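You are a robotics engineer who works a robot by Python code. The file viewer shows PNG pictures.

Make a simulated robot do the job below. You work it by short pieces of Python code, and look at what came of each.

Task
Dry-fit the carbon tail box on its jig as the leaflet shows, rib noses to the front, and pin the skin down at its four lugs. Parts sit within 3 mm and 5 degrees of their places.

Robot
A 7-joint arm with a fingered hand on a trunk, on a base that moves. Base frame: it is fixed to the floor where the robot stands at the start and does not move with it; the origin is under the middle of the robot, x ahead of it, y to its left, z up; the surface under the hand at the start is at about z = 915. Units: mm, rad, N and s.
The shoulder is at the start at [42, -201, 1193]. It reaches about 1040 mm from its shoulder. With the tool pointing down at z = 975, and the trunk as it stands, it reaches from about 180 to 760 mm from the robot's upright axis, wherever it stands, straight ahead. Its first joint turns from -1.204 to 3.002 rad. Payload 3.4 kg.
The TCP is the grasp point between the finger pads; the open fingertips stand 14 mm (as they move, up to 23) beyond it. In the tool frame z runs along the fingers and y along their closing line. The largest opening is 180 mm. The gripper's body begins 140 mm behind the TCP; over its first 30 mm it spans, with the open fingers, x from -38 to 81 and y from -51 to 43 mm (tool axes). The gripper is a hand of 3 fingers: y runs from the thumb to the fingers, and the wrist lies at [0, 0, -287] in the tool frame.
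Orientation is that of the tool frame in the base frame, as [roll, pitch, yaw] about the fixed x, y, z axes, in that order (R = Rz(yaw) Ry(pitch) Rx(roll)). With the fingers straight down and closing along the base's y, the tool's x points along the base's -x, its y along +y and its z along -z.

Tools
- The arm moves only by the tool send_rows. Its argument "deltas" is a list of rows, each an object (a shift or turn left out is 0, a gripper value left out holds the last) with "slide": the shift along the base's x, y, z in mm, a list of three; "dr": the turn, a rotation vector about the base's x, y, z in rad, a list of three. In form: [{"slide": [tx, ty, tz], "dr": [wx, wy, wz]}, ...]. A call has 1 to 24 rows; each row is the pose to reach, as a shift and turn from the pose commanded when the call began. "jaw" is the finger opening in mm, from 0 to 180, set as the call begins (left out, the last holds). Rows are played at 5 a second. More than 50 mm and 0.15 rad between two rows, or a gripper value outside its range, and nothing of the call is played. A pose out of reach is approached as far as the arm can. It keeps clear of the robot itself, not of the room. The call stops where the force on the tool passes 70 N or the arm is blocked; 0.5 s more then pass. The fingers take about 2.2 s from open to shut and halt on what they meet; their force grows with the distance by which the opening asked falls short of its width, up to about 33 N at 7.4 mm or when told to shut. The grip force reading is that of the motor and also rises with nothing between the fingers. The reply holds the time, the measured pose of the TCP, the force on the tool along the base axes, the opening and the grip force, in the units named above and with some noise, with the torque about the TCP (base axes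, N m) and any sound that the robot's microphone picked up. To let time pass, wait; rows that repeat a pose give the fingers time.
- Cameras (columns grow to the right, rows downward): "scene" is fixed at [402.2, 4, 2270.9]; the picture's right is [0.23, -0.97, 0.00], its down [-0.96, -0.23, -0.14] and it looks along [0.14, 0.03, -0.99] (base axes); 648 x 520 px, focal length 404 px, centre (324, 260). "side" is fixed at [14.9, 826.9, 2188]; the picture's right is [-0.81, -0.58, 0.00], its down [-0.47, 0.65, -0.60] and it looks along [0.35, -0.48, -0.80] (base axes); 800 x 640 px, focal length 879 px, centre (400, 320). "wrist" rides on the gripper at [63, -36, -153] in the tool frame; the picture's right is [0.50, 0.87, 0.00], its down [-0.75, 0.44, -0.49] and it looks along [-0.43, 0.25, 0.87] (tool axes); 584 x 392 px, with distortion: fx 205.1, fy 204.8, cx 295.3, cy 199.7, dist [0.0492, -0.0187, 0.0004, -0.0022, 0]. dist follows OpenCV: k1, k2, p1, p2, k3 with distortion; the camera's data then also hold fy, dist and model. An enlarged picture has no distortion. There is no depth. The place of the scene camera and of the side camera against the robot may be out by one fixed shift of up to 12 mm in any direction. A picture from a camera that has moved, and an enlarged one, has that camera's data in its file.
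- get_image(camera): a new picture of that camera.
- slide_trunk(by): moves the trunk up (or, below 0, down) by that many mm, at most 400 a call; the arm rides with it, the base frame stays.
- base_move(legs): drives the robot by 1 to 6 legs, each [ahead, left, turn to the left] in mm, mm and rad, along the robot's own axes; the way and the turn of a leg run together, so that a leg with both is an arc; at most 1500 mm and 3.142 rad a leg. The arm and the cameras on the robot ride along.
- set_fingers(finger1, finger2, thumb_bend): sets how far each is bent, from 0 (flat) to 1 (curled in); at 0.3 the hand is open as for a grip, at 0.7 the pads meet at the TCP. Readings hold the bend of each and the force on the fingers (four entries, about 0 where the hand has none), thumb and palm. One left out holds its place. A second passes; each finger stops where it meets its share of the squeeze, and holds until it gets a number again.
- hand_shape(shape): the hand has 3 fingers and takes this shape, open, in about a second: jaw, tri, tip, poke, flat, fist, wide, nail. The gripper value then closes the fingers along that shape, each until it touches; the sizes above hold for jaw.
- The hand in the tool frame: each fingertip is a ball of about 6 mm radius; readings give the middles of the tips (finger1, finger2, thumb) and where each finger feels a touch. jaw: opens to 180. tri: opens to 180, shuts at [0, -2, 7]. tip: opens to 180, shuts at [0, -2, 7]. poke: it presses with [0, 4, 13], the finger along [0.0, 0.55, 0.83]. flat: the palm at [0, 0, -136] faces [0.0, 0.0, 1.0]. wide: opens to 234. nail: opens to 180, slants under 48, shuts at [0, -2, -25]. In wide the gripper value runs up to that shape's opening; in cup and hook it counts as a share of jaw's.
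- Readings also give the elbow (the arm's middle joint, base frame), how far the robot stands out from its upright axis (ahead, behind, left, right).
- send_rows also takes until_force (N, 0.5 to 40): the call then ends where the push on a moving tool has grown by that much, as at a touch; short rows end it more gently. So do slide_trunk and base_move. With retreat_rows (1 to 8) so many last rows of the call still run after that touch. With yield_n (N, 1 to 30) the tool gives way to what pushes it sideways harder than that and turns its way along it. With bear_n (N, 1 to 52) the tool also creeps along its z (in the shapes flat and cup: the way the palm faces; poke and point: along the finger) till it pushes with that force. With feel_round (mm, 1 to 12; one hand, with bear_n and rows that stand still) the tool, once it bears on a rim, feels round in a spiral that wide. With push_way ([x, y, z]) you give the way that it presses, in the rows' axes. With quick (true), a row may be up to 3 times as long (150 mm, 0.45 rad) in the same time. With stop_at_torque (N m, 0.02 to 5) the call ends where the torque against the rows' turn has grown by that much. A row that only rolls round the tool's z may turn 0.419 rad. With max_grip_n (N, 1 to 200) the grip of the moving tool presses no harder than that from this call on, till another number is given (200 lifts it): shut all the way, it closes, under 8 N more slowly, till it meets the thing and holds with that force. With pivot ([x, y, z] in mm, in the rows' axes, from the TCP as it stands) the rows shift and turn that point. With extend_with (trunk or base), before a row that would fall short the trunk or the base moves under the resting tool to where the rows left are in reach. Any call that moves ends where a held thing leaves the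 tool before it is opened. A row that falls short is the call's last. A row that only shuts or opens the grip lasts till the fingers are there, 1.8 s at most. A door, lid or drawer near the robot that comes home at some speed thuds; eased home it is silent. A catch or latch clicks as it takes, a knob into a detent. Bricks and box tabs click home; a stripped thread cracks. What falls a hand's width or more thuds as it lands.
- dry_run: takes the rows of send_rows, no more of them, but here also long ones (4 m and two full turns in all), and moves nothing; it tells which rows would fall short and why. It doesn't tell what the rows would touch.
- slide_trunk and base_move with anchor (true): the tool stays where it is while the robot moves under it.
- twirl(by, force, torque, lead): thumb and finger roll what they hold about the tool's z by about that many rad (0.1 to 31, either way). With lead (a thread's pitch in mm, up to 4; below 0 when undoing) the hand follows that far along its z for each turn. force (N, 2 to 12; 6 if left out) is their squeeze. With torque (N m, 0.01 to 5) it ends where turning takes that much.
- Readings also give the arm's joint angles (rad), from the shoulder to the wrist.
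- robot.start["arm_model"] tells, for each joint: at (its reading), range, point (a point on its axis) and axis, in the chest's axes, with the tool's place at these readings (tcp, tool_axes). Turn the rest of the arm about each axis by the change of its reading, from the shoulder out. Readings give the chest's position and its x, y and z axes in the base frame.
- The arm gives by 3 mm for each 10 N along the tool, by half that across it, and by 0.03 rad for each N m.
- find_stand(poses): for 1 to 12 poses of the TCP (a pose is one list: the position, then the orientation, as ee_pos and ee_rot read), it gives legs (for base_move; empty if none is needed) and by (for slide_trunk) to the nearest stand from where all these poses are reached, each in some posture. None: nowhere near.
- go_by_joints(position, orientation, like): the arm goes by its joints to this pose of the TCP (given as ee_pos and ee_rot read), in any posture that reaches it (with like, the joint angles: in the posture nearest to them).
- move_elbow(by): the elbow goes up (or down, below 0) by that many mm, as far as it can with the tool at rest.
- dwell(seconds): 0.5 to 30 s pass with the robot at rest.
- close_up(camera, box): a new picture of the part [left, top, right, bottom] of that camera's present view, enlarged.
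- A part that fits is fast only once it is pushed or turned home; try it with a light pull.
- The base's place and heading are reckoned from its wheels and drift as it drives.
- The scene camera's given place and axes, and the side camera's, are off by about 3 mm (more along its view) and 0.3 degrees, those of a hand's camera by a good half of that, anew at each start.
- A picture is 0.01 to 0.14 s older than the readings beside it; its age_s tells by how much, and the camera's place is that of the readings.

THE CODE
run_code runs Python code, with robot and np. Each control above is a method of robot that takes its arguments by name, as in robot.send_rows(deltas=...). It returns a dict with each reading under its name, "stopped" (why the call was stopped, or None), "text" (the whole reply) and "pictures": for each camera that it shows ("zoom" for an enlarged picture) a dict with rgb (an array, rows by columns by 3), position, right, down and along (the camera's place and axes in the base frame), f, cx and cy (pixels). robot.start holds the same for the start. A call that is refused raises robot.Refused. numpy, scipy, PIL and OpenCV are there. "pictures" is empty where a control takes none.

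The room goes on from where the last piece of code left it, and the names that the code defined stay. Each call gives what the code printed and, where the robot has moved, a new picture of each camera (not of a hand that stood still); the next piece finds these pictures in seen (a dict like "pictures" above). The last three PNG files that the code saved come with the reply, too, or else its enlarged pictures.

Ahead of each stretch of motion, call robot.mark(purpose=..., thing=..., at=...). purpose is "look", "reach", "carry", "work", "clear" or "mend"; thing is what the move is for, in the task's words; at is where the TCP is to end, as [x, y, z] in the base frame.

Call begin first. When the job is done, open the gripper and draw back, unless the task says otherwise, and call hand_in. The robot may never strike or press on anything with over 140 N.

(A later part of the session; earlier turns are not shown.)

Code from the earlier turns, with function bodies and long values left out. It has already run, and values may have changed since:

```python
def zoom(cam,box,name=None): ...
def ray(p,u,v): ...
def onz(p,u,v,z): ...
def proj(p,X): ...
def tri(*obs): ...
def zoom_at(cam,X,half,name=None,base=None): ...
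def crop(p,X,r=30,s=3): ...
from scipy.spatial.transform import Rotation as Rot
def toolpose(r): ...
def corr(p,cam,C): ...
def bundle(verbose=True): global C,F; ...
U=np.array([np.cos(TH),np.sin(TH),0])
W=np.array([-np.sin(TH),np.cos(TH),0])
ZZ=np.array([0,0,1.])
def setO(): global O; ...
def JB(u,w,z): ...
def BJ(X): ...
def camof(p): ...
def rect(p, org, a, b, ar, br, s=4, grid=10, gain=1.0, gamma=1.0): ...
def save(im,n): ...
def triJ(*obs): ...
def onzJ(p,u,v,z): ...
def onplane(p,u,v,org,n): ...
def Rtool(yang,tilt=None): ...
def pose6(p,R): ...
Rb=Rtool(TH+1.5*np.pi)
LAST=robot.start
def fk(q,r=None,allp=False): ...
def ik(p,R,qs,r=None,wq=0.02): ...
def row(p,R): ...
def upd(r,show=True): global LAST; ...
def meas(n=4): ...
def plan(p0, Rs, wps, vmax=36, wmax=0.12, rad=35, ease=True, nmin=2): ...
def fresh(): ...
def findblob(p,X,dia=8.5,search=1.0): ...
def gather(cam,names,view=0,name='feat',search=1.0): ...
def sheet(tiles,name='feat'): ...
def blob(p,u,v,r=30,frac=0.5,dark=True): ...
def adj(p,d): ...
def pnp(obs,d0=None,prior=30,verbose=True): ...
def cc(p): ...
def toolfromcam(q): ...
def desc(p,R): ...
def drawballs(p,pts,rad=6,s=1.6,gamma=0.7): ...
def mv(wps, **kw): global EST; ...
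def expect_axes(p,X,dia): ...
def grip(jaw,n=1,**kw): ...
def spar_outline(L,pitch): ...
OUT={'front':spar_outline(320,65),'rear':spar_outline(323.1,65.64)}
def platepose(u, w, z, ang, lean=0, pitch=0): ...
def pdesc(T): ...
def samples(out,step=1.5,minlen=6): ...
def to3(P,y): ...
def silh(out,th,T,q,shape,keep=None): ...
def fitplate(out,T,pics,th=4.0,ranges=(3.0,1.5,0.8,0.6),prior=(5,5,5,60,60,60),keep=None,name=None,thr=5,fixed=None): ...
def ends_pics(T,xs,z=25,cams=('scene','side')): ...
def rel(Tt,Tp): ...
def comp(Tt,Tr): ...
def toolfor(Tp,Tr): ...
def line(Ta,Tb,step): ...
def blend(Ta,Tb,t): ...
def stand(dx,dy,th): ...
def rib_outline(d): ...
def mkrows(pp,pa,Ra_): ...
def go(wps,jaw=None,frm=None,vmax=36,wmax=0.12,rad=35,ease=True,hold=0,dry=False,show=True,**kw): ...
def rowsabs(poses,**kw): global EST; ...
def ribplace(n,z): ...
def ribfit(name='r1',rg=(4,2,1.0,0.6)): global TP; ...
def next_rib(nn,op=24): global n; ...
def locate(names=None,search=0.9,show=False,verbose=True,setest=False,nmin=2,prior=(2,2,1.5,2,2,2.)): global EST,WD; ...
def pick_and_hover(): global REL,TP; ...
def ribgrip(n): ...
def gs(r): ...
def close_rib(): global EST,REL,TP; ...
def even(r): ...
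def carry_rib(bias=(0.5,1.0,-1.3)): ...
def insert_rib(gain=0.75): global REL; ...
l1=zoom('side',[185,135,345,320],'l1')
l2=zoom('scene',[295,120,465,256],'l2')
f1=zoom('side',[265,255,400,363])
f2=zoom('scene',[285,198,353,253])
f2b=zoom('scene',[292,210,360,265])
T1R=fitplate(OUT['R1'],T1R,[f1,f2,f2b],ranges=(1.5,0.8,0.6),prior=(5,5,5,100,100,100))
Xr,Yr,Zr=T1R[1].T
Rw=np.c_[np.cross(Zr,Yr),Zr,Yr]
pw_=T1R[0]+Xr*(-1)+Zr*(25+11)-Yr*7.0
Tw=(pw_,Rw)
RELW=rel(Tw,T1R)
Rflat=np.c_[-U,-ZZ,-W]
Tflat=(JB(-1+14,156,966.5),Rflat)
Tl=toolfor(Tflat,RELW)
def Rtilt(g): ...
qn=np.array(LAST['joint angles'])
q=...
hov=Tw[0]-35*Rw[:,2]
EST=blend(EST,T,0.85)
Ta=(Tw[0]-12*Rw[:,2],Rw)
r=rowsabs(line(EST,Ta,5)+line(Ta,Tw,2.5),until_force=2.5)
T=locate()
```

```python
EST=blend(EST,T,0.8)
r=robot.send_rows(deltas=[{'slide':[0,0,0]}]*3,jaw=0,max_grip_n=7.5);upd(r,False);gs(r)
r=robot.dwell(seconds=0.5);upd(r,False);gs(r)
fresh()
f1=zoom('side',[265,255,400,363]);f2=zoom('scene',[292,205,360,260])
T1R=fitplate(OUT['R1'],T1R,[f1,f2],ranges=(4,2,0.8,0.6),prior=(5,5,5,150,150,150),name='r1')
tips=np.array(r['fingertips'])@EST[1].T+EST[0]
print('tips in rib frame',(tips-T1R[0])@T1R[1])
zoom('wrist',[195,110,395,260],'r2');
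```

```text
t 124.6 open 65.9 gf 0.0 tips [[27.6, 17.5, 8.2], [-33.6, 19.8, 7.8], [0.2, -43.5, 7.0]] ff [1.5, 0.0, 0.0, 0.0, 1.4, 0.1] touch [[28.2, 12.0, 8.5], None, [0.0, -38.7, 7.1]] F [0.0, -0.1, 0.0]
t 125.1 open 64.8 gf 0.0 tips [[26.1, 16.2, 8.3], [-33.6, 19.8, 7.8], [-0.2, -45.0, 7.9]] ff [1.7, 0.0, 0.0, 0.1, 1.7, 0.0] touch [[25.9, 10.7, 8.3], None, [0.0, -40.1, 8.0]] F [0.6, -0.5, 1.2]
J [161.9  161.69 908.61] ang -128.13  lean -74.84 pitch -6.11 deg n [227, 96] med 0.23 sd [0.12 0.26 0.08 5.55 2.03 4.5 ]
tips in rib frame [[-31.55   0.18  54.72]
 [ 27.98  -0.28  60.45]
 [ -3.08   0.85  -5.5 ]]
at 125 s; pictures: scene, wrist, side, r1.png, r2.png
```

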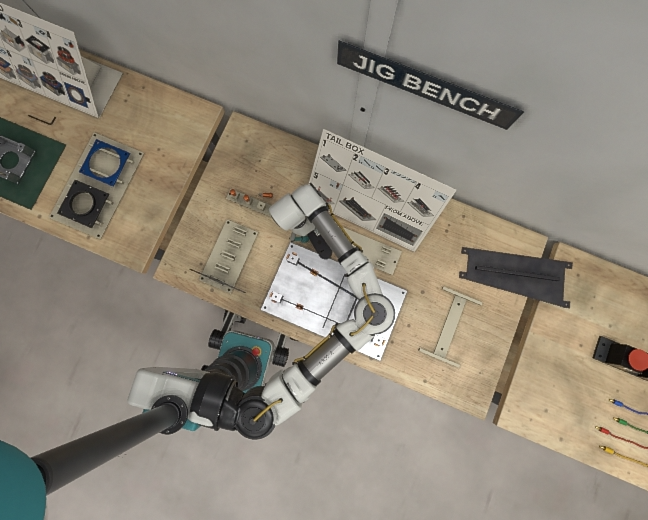

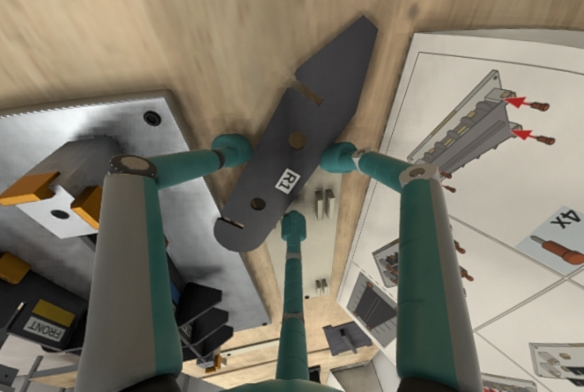

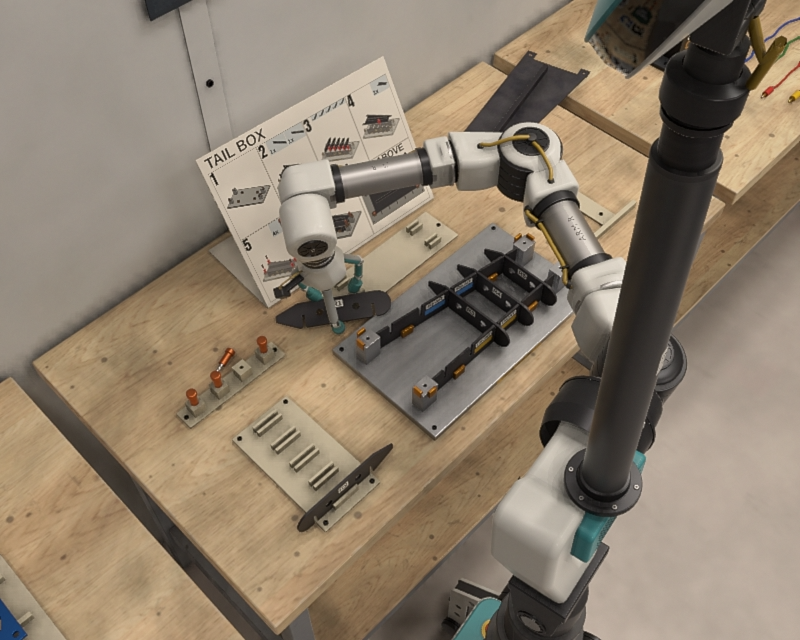

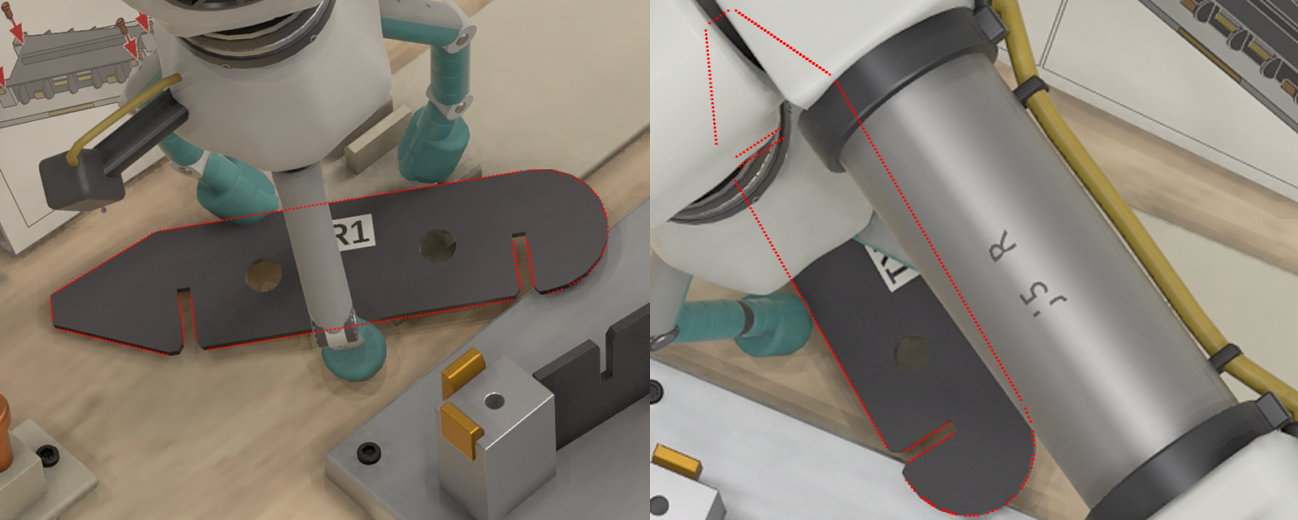

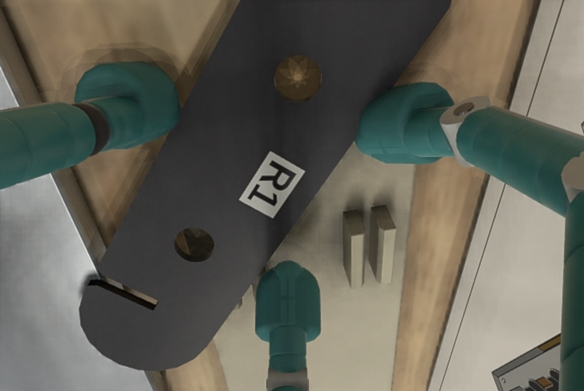

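```python
r=robot.send_rows(deltas=[{'slide':[0,0,0]}]*2,jaw=0,max_grip_n=12);upd(r,False);gs(r)
r=robot.dwell(seconds=0.5);upd(r,False);gs(r)
def flatfit(rg=(4,2,0.8,0.6),name='r1'):
    global T1R
    fresh()
    T1R=fitplate(OUT['R1'],T1R,ends_pics(T1R,(-50,50)),ranges=rg,prior=(8,8,8,200,200,200),name=name)
    tips=np.array(LAST['fingertips'])@EST[1].T+EST[0]
    print('tips in rib frame',(tips-T1R[0])@T1R[1])
flatfit()
zoom('wrist',[195,110,395,260],'r2');
```

```text
t 126.2 open 63.4 gf 0.1 tips [[20.9, 14.6, 7.6], [-33.6, 19.8, 7.8], [-0.2, -46.2, 7.7]] ff [2.7, 0.1, 0.0, 0.1, 2.7, 0.0] touch [[20.7, 10.2, 8.2], None, [1.3, -42.8, 10.7]] F [1.1, -0.3, 1.2]
t 126.7 open 61.6 gf 0.0 tips [[19.1, 13.8, 9.3], [-33.6, 19.8, 7.8], [-0.2, -46.2, 7.7]] ff [2.8, 0.0, 0.0, 0.0, 2.6, 0.1] touch [[18.4, 8.9, 8.8], None, [1.6, -44.6, 10.3]] F [2.3, -0.3, 2.1]
J [160.7  162.3  908.73] ang -127.34  lean -75.10 pitch -6.18 deg n [105, 107, 178, 144] med 0.22 sd [0.12 0.26 0.09 4.08 1.97 4.27]
tips in rib frame [[-24.02   1.48  54.18]
 [ 28.54  -0.18  61.32]
 [ -3.38   1.1   -5.4 ]]
at 127 s; pictures: scene, wrist, side, r1.png, r2.png
```

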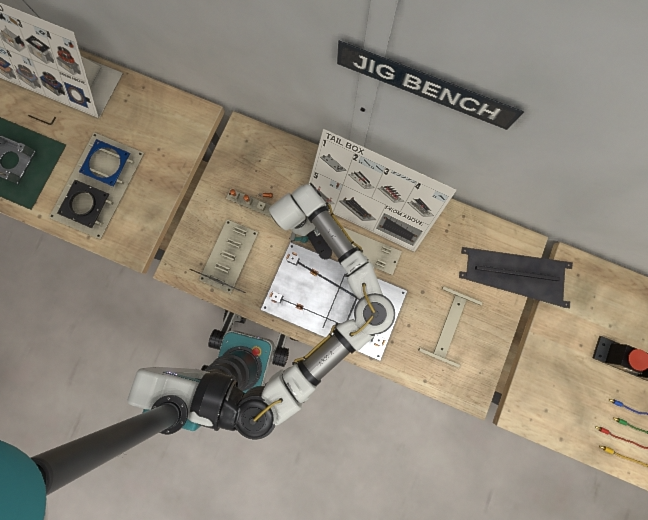

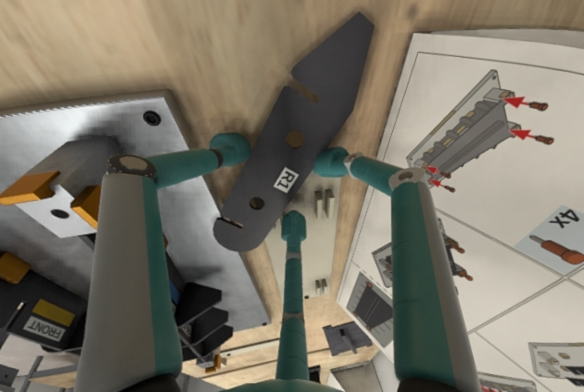

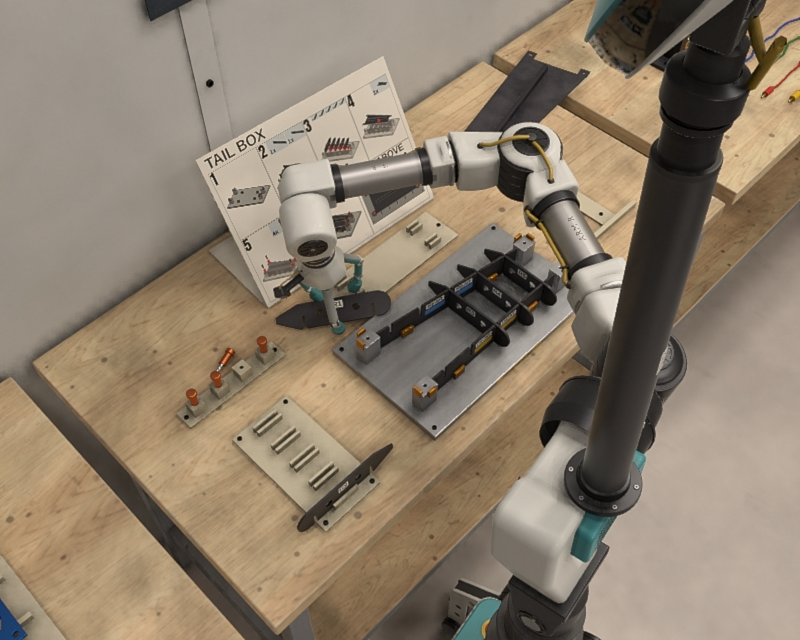

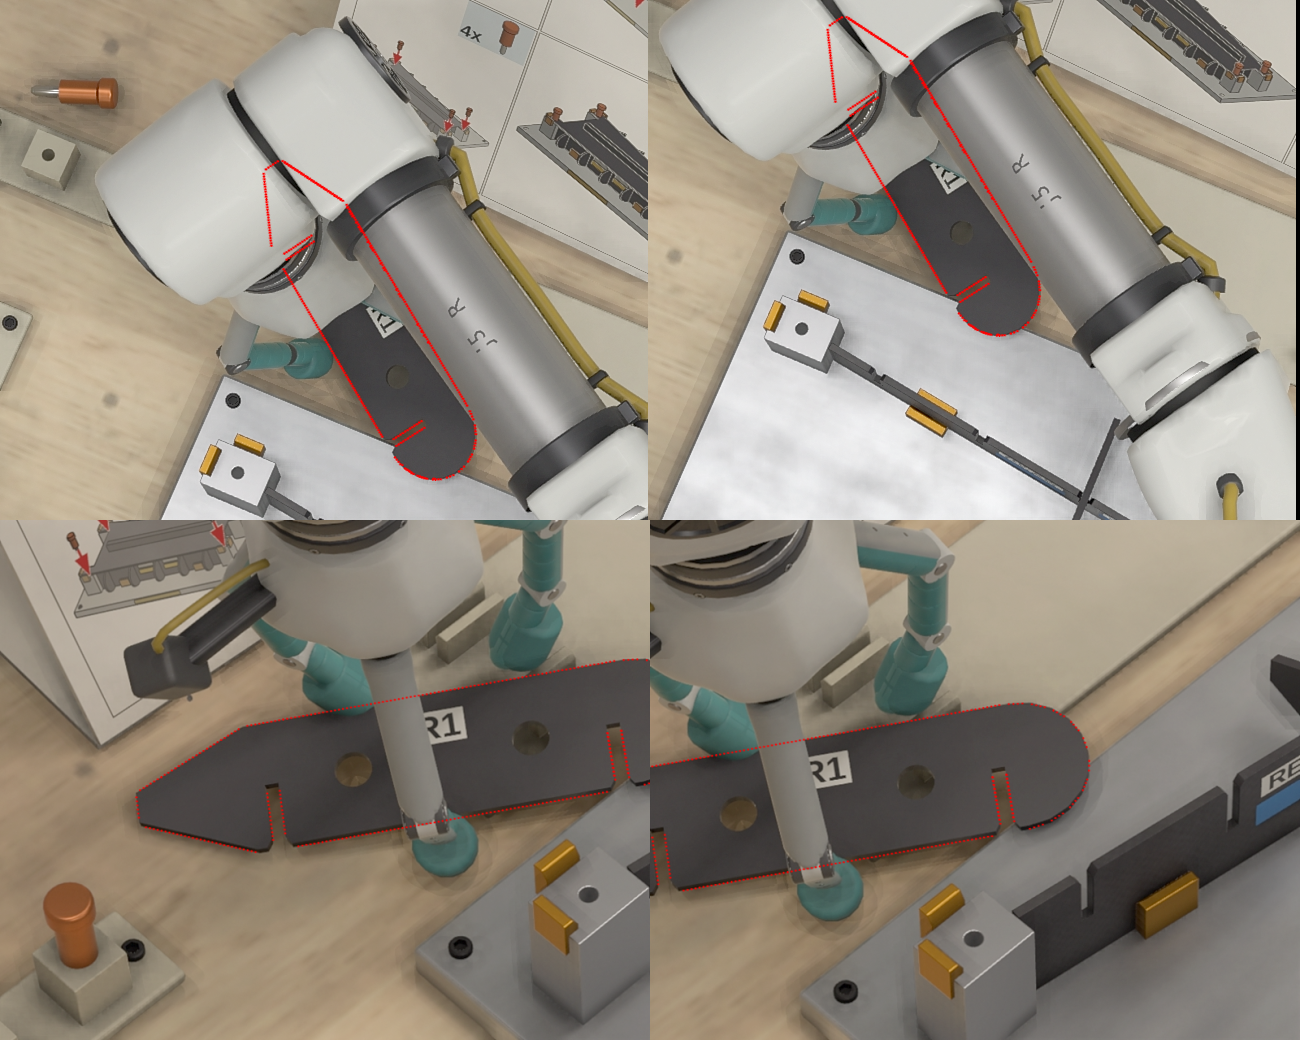

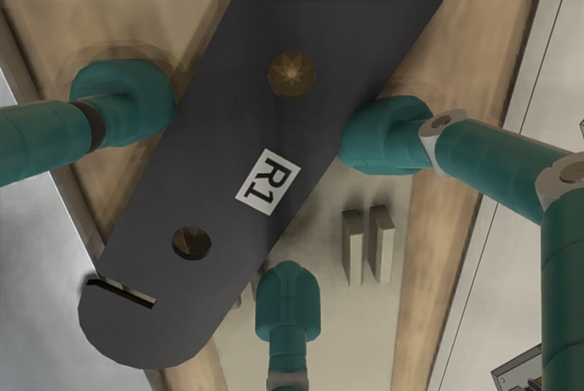

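```python
print(LAST['bend'])
r=robot.set_fingers(finger2=0.66);upd(r,False);gs(r);print(r['bend'])
flatfit()
zoom('wrist',[195,110,395,260],'r2');
```

```text
[0.62, 0.55, 0.53]
t 127.7 open 47.3 gf 3.2 tips [[18.1, 13.0, 8.5], [-22.6, 13.8, 8.8], [0.3, -47.3, 7.9]] ff [2.3, 1.0, 0.0, 0.0, 3.2, 0.0] touch [[18.3, 7.9, 9.3], [-21.7, 8.7, 8.3], [1.8, -44.8, 10.2]] F [0.7, -1.2, 2.0]
[0.63, 0.61, 0.53]
J [159.78 163.21 908.76] ang -126.21  lean -75.43 pitch -6.25 deg n [115, 113, 170, 127] med 0.29 sd [0.11 0.25 0.08 4.58 1.83 3.97]
tips in rib frame [[-21.77   0.86  55.07]
 [ 18.93   0.97  55.99]
 [ -3.8    1.72  -5.18]]
at 128 s; pictures: scene, wrist, side, r1.png, r2.png
```

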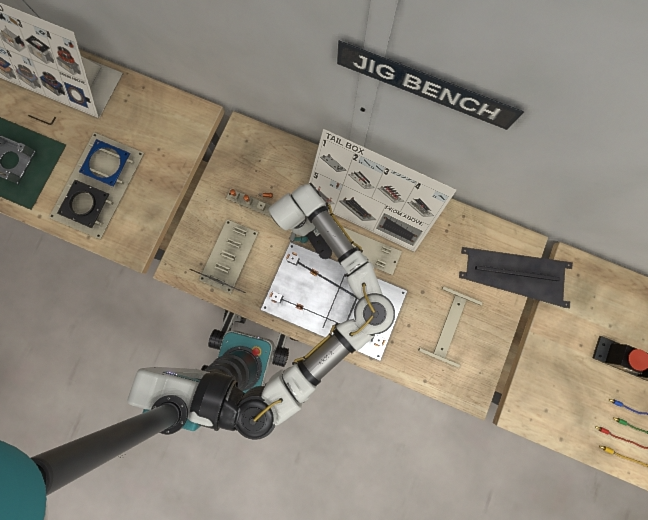

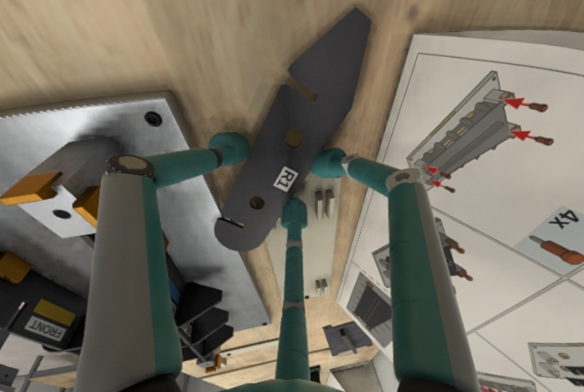

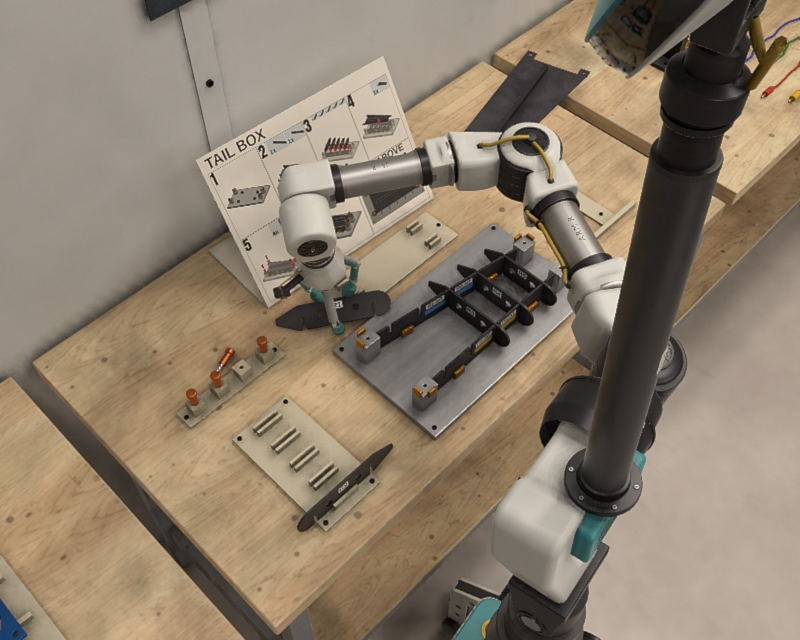

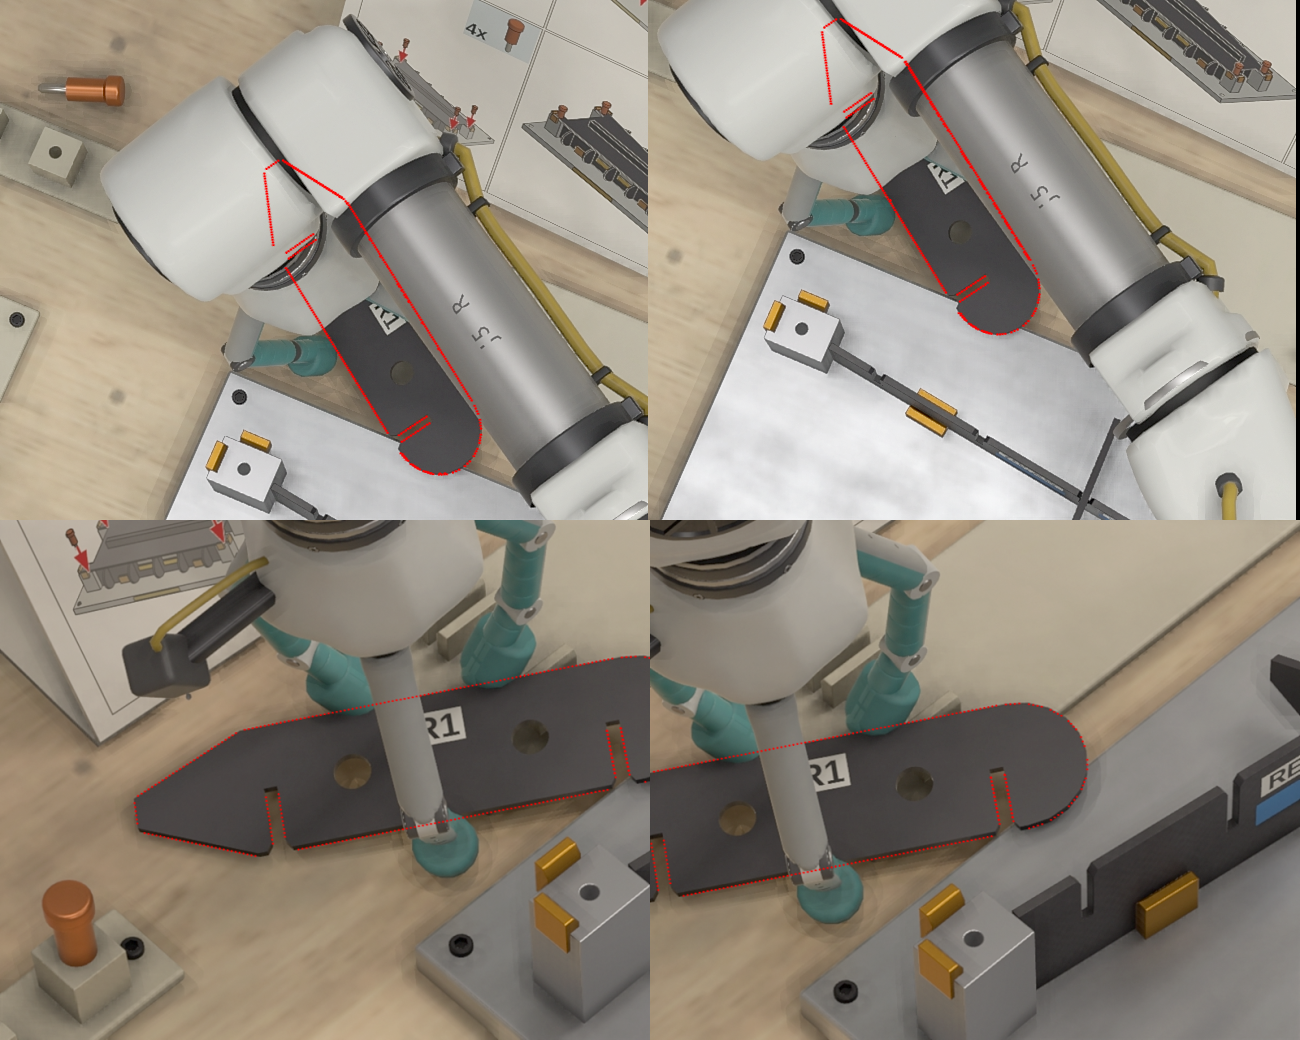

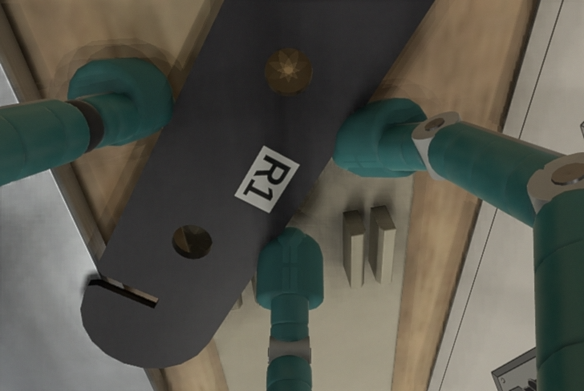

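```python
r=robot.set_fingers(thumb_bend=0.58);upd(r,False);gs(r);print(r['bend'])
r=robot.dwell(seconds=0.5);upd(r,False);gs(r);print(r['bend'])
flatfit()
zoom('wrist',[195,110,395,260],'r2');
```

```text
t 128.5 open 46.2 gf 6.1 tips [[17.1, 13.2, 9.4], [-22.4, 14.3, 10.1], [0.2, -43.8, 8.0]] ff [3.8, 1.9, 0.1, 0.0, 6.2, 0.0] touch [[17.2, 9.9, 8.9], [-21.7, 9.1, 8.7], [0.3, -40.2, 8.1]] F [0.5, 0.5, -0.4]
[0.63, 0.61, 0.53]
t 129.0 open 46.2 gf 6.1 tips [[17.1, 13.2, 9.4], [-22.4, 14.3, 10.1], [0.2, -43.8, 8.0]] ff [3.9, 2.0, 0.1, 0.0, 6.2, 0.0] touch [[16.7, 10.5, 8.8], [-21.9, 9.6, 8.1], [0.0, -39.8, 8.3]] F [-0.2, 0.3, 0.5]
[0.63, 0.61, 0.53]
J [160.88 162.77 909.  ] ang -126.84  lean -75.51 pitch -6.26 deg n [105, 105, 170, 132] med 0.27 sd [0.11 0.27 0.1  4.35 2.06 4.39]
tips in rib frame [[-21.08   1.53  53.89]
 [ 18.4    2.14  55.55]
 [ -3.41   1.73  -2.89]]
at 129 s; pictures: scene, wrist, side, r1.png, r2.png
```

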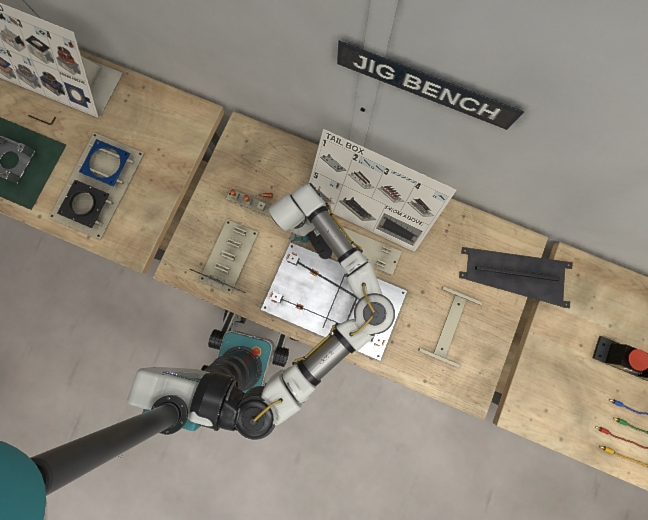

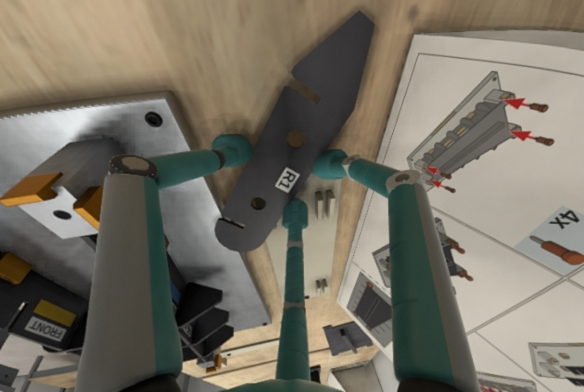

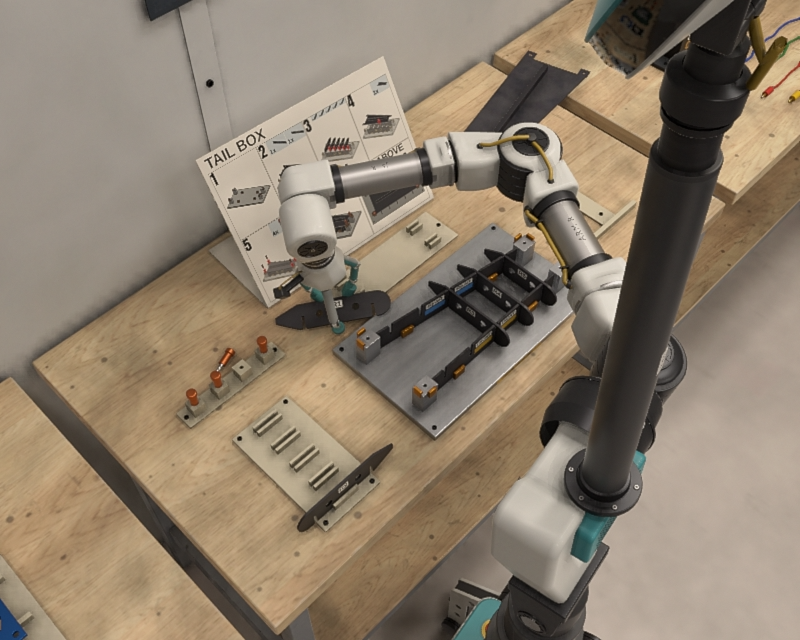

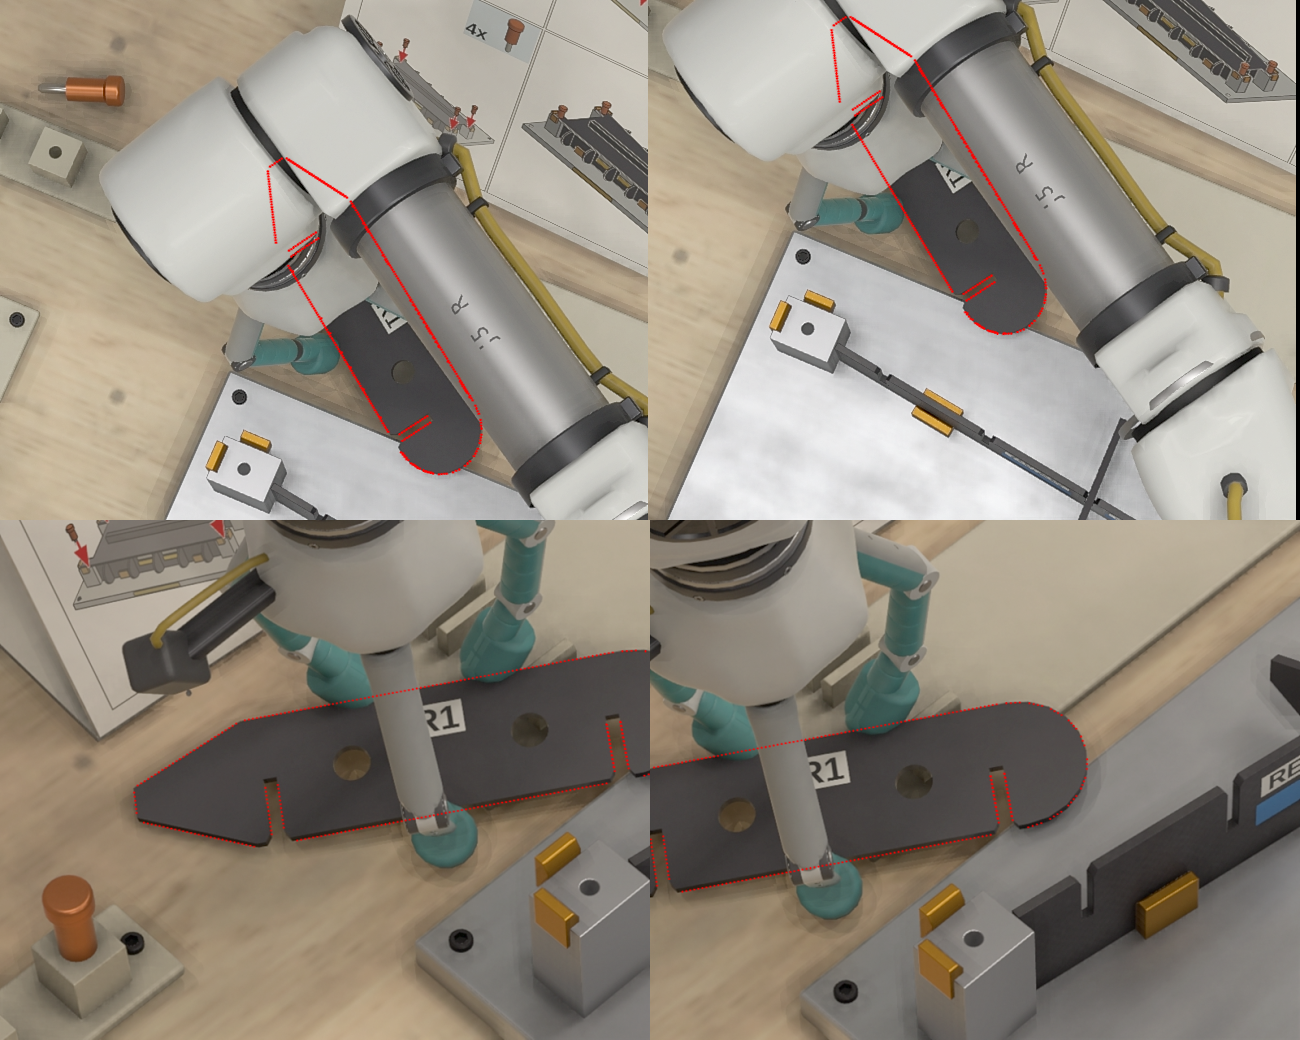

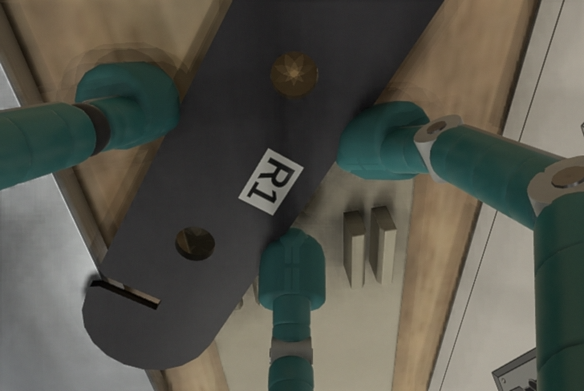

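```python
RELW=rel(EST,T1R)
r=mv([(EST[0]+[0,0,15],None)],vmax=7);gs(r)
T1R=comp(EST,RELW);print('expect',pdesc(T1R))
flatfit()
```

```text
t 130.5 stop None | tcpJ [196.1  153.27 940.4 ] yawJ -34.10 tilt(u,w) mrad [ 141.3  -236.33] | F [-0.6, -0.5, -0.2] M [0.01, 0.02, 0.03] | open 46.2 gf 6.2
t 130.5 open 46.2 gf 6.2 tips [[18.0, 13.7, 10.6], [-22.4, 14.3, 10.1], [0.2, -43.8, 8.0]] ff [3.7, 2.3, 0.1, 0.0, 6.0, 0.0] touch [[18.0, 10.4, 9.2], [-21.8, 10.3, 8.3], [-0.1, -40.0, 7.7]] F [-0.6, -0.5, -0.2]
expect J [160.88 162.77 924.  ] ang -126.84  lean -75.51 pitch -6.26 deg
J [161.93 163.27 923.04] ang -126.75  lean -75.38 pitch -6.72 deg n [104, 105, 238, 203] med 0.25 sd [0.06 0.22 0.09 3.54 1.84 3.85]
tips in rib frame [[-20.68   1.56  54.15]
 [ 19.71   1.28  55.15]
 [ -2.3    0.77  -3.22]]
at 130 s; pictures: scene, wrist, side, r1.png
```

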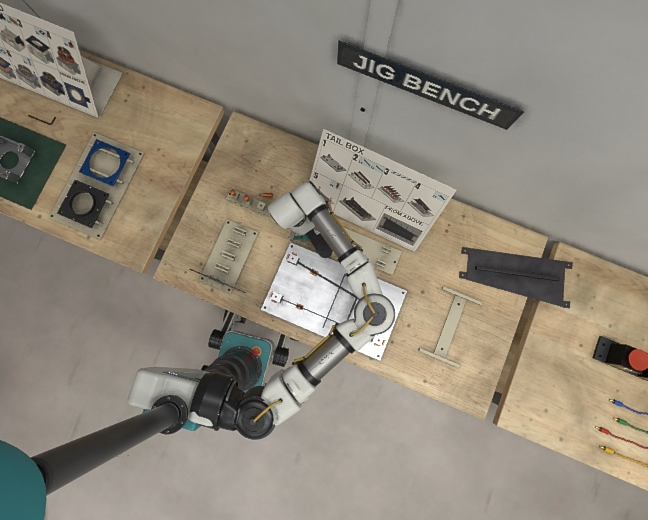

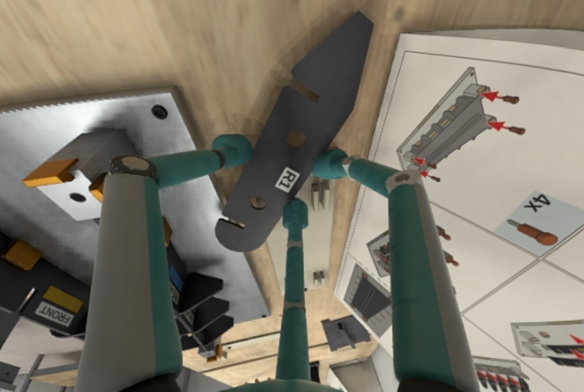

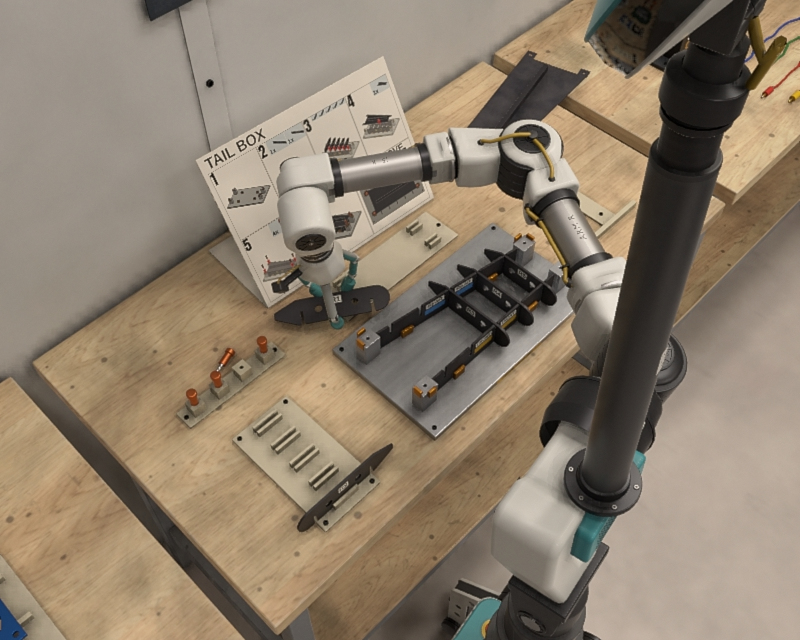

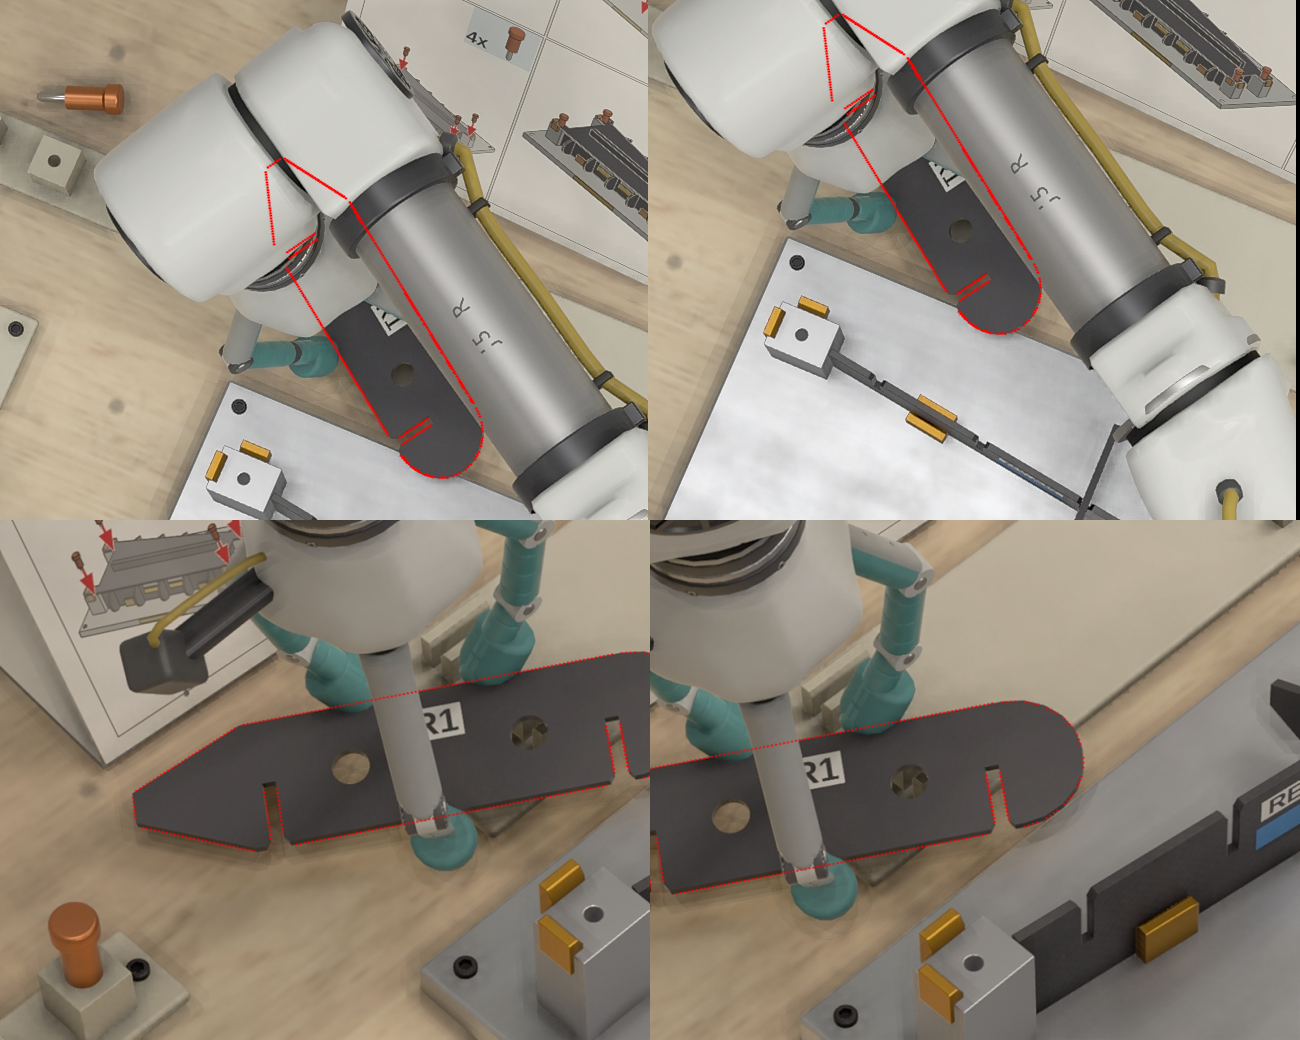

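```python
RELW=rel(EST,T1R)
Tflat=(JB(15,154,966.4),Rflat)
Tl=toolfor((Tflat[0]+[0,0,5],Rflat),RELW);print(desc(*Tl))
robot.mark(purpose='mend',thing='rib R1',at=[float(v) for v in Tl[0]-[0,0,5]])
Rm=blend(EST,Tl,0.25)[1]
r=mv([(EST[0]+[0,0,78],Rm),(Tl[0]+[0,0,34],Tl[1]),Tl],rad=25,vmax=24,wmax=0.09);gs(r)
T1R=comp(EST,RELW);print('expect',pdesc(T1R))
flatfit(rg=(5,2,0.8,0.6))
print(np.c_[U,W,ZZ].T@T1R[1]*1000)
```

```text
J [ 17.48 113.67 979.92] yaw -89.43 tilt [  6.37 -29.58]
t 134.0 stop None | tcpJ [ 18.   120.07 981.8 ] yawJ -89.02 tilt(u,w) mrad [  5.52 -30.5 ] | F [0.2, -0.1, 0.0] M [-0.01, 0.01, 0.0] | open 46.2 gf 6.5
t 134.0 open 46.2 gf 6.5 tips [[16.4, 14.0, 9.7], [-22.4, 14.3, 10.1], [0.2, -43.8, 8.0]] ff [3.8, 2.3, 0.0, 0.0, 6.0, 0.1] touch [[17.5, 10.0, 8.4], [-22.1, 9.4, 8.3], [-0.3, -39.7, 7.8]] F [0.2, -0.1, 0.0]
expect J [ 15.  154.  971.4] ang 180.00  lean -90.00 pitch -0.00 deg
J [ 13.05 153.84 972.61] ang -179.84  lean -89.81 pitch 0.19 deg n [190, 188, 220, 167] med 0.35 sd [0.07 0.16 0.07 3.08 0.84 1.37]
tips in rib frame [[-20.87   1.98  54.34]
 [ 17.92   2.48  54.93]
 [ -4.25   2.    -3.37]]
[[ -999.99     3.25     2.76]
 [   -2.76    -0.73 -1000.  ]
 [   -3.25  -999.99     0.73]]
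at 134 s; pictures: scene, wrist, side, r1.png
```

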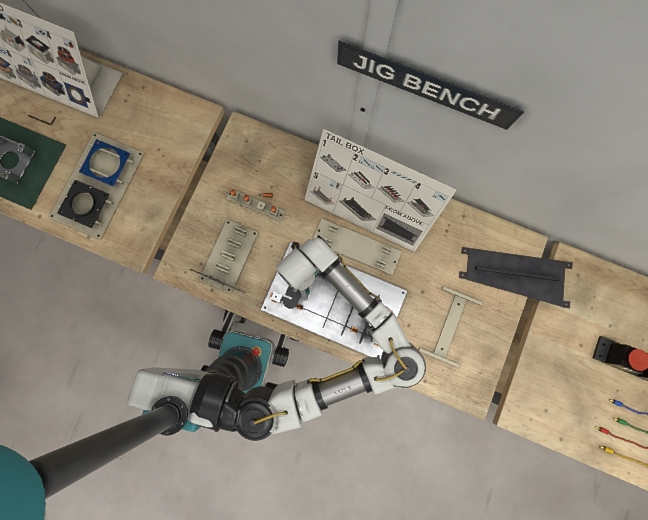

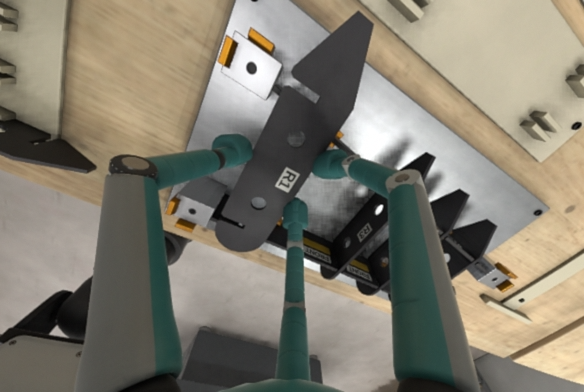

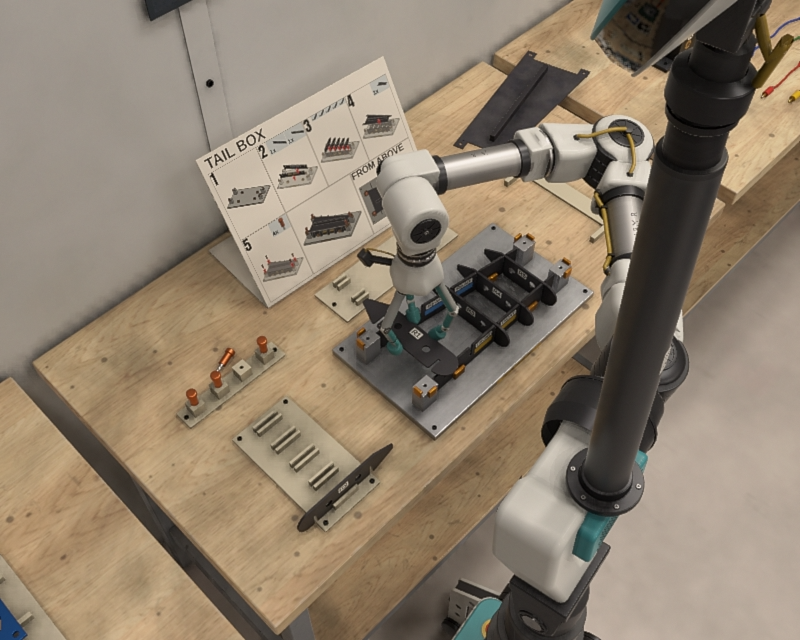

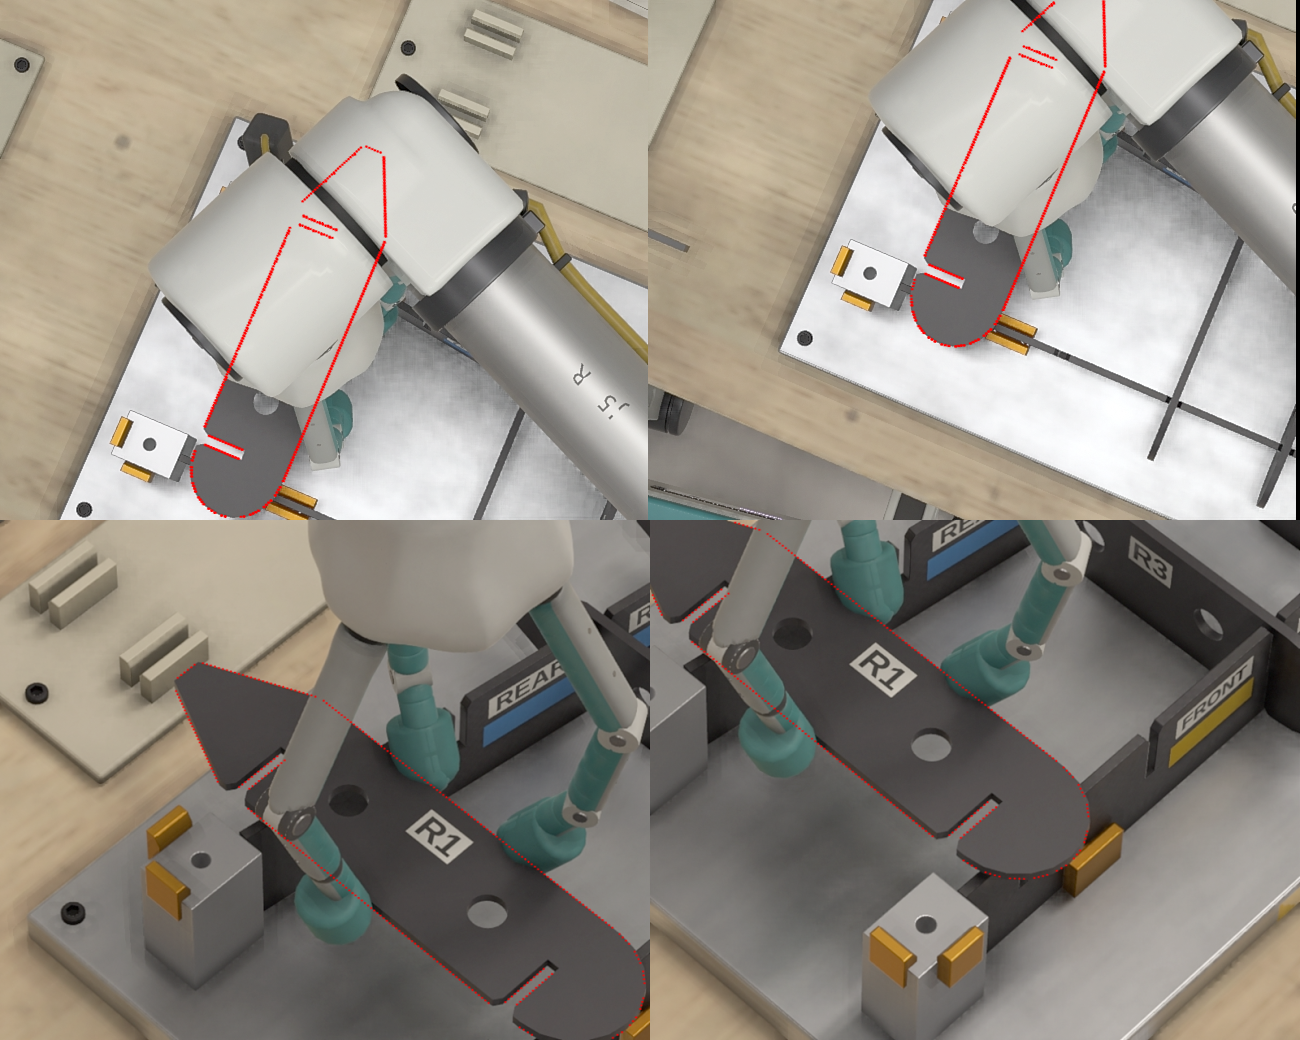

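```python
RELW=blend(RELW,rel(EST,T1R),0.85)
Tl=toolfor((Tflat[0]-[0,0,0.3],Rflat),RELW)
r=rowsabs(line(EST,Tl,2.2),until_force=2.5);gs(r)
r=robot.set_fingers(finger1=0.60,finger2=0.60,thumb_bend=0.475);upd(r,False);gs(r)
T1R=Tflat
flatfit(rg=(4,2,0.8,0.6))
```

```text
t 135.0 stop None | tcpJ [ 19.39 121.51 976.  ] yawJ -88.91 tilt(u,w) mrad [  5.59 -30.49] | F [-0.1, -0.1, 0.6] M [-0.01, 0.03, 0.0] | open 46.2 gf 5.8
t 135.0 open 46.2 gf 5.8 tips [[16.4, 14.0, 9.7], [-22.4, 14.3, 10.1], [0.2, -43.8, 8.0]] ff [3.7, 2.3, 0.0, 0.1, 6.0, 0.1] touch [[16.5, 10.2, 9.0], [-21.4, 10.6, 7.9], [-0.4, -39.9, 7.6]] F [-0.1, -0.1, 0.6]
t 136.1 open 62.5 gf 0.1 tips [[23.4, 14.6, 7.4], [-25.9, 15.2, 7.3], [0.4, -59.1, 8.3]] ff [0.0, 0.1, 0.0, 0.1, 0.1, 0.0] touch None F [-0.9, -0.6, -0.2]
J [ 15.11 156.77 966.36] ang -179.48  lean -89.76 pitch -0.01 deg n [187, 187, 225, 175] med 0.32 sd [0.07 0.16 0.07 2.91 0.87 1.33]
tips in rib frame [[-26.97  -0.55  57.85]
 [ 22.33  -0.49  58.38]
 [ -4.07   2.87 -15.81]]
at 136 s; pictures: scene, wrist, side, r1.png
```

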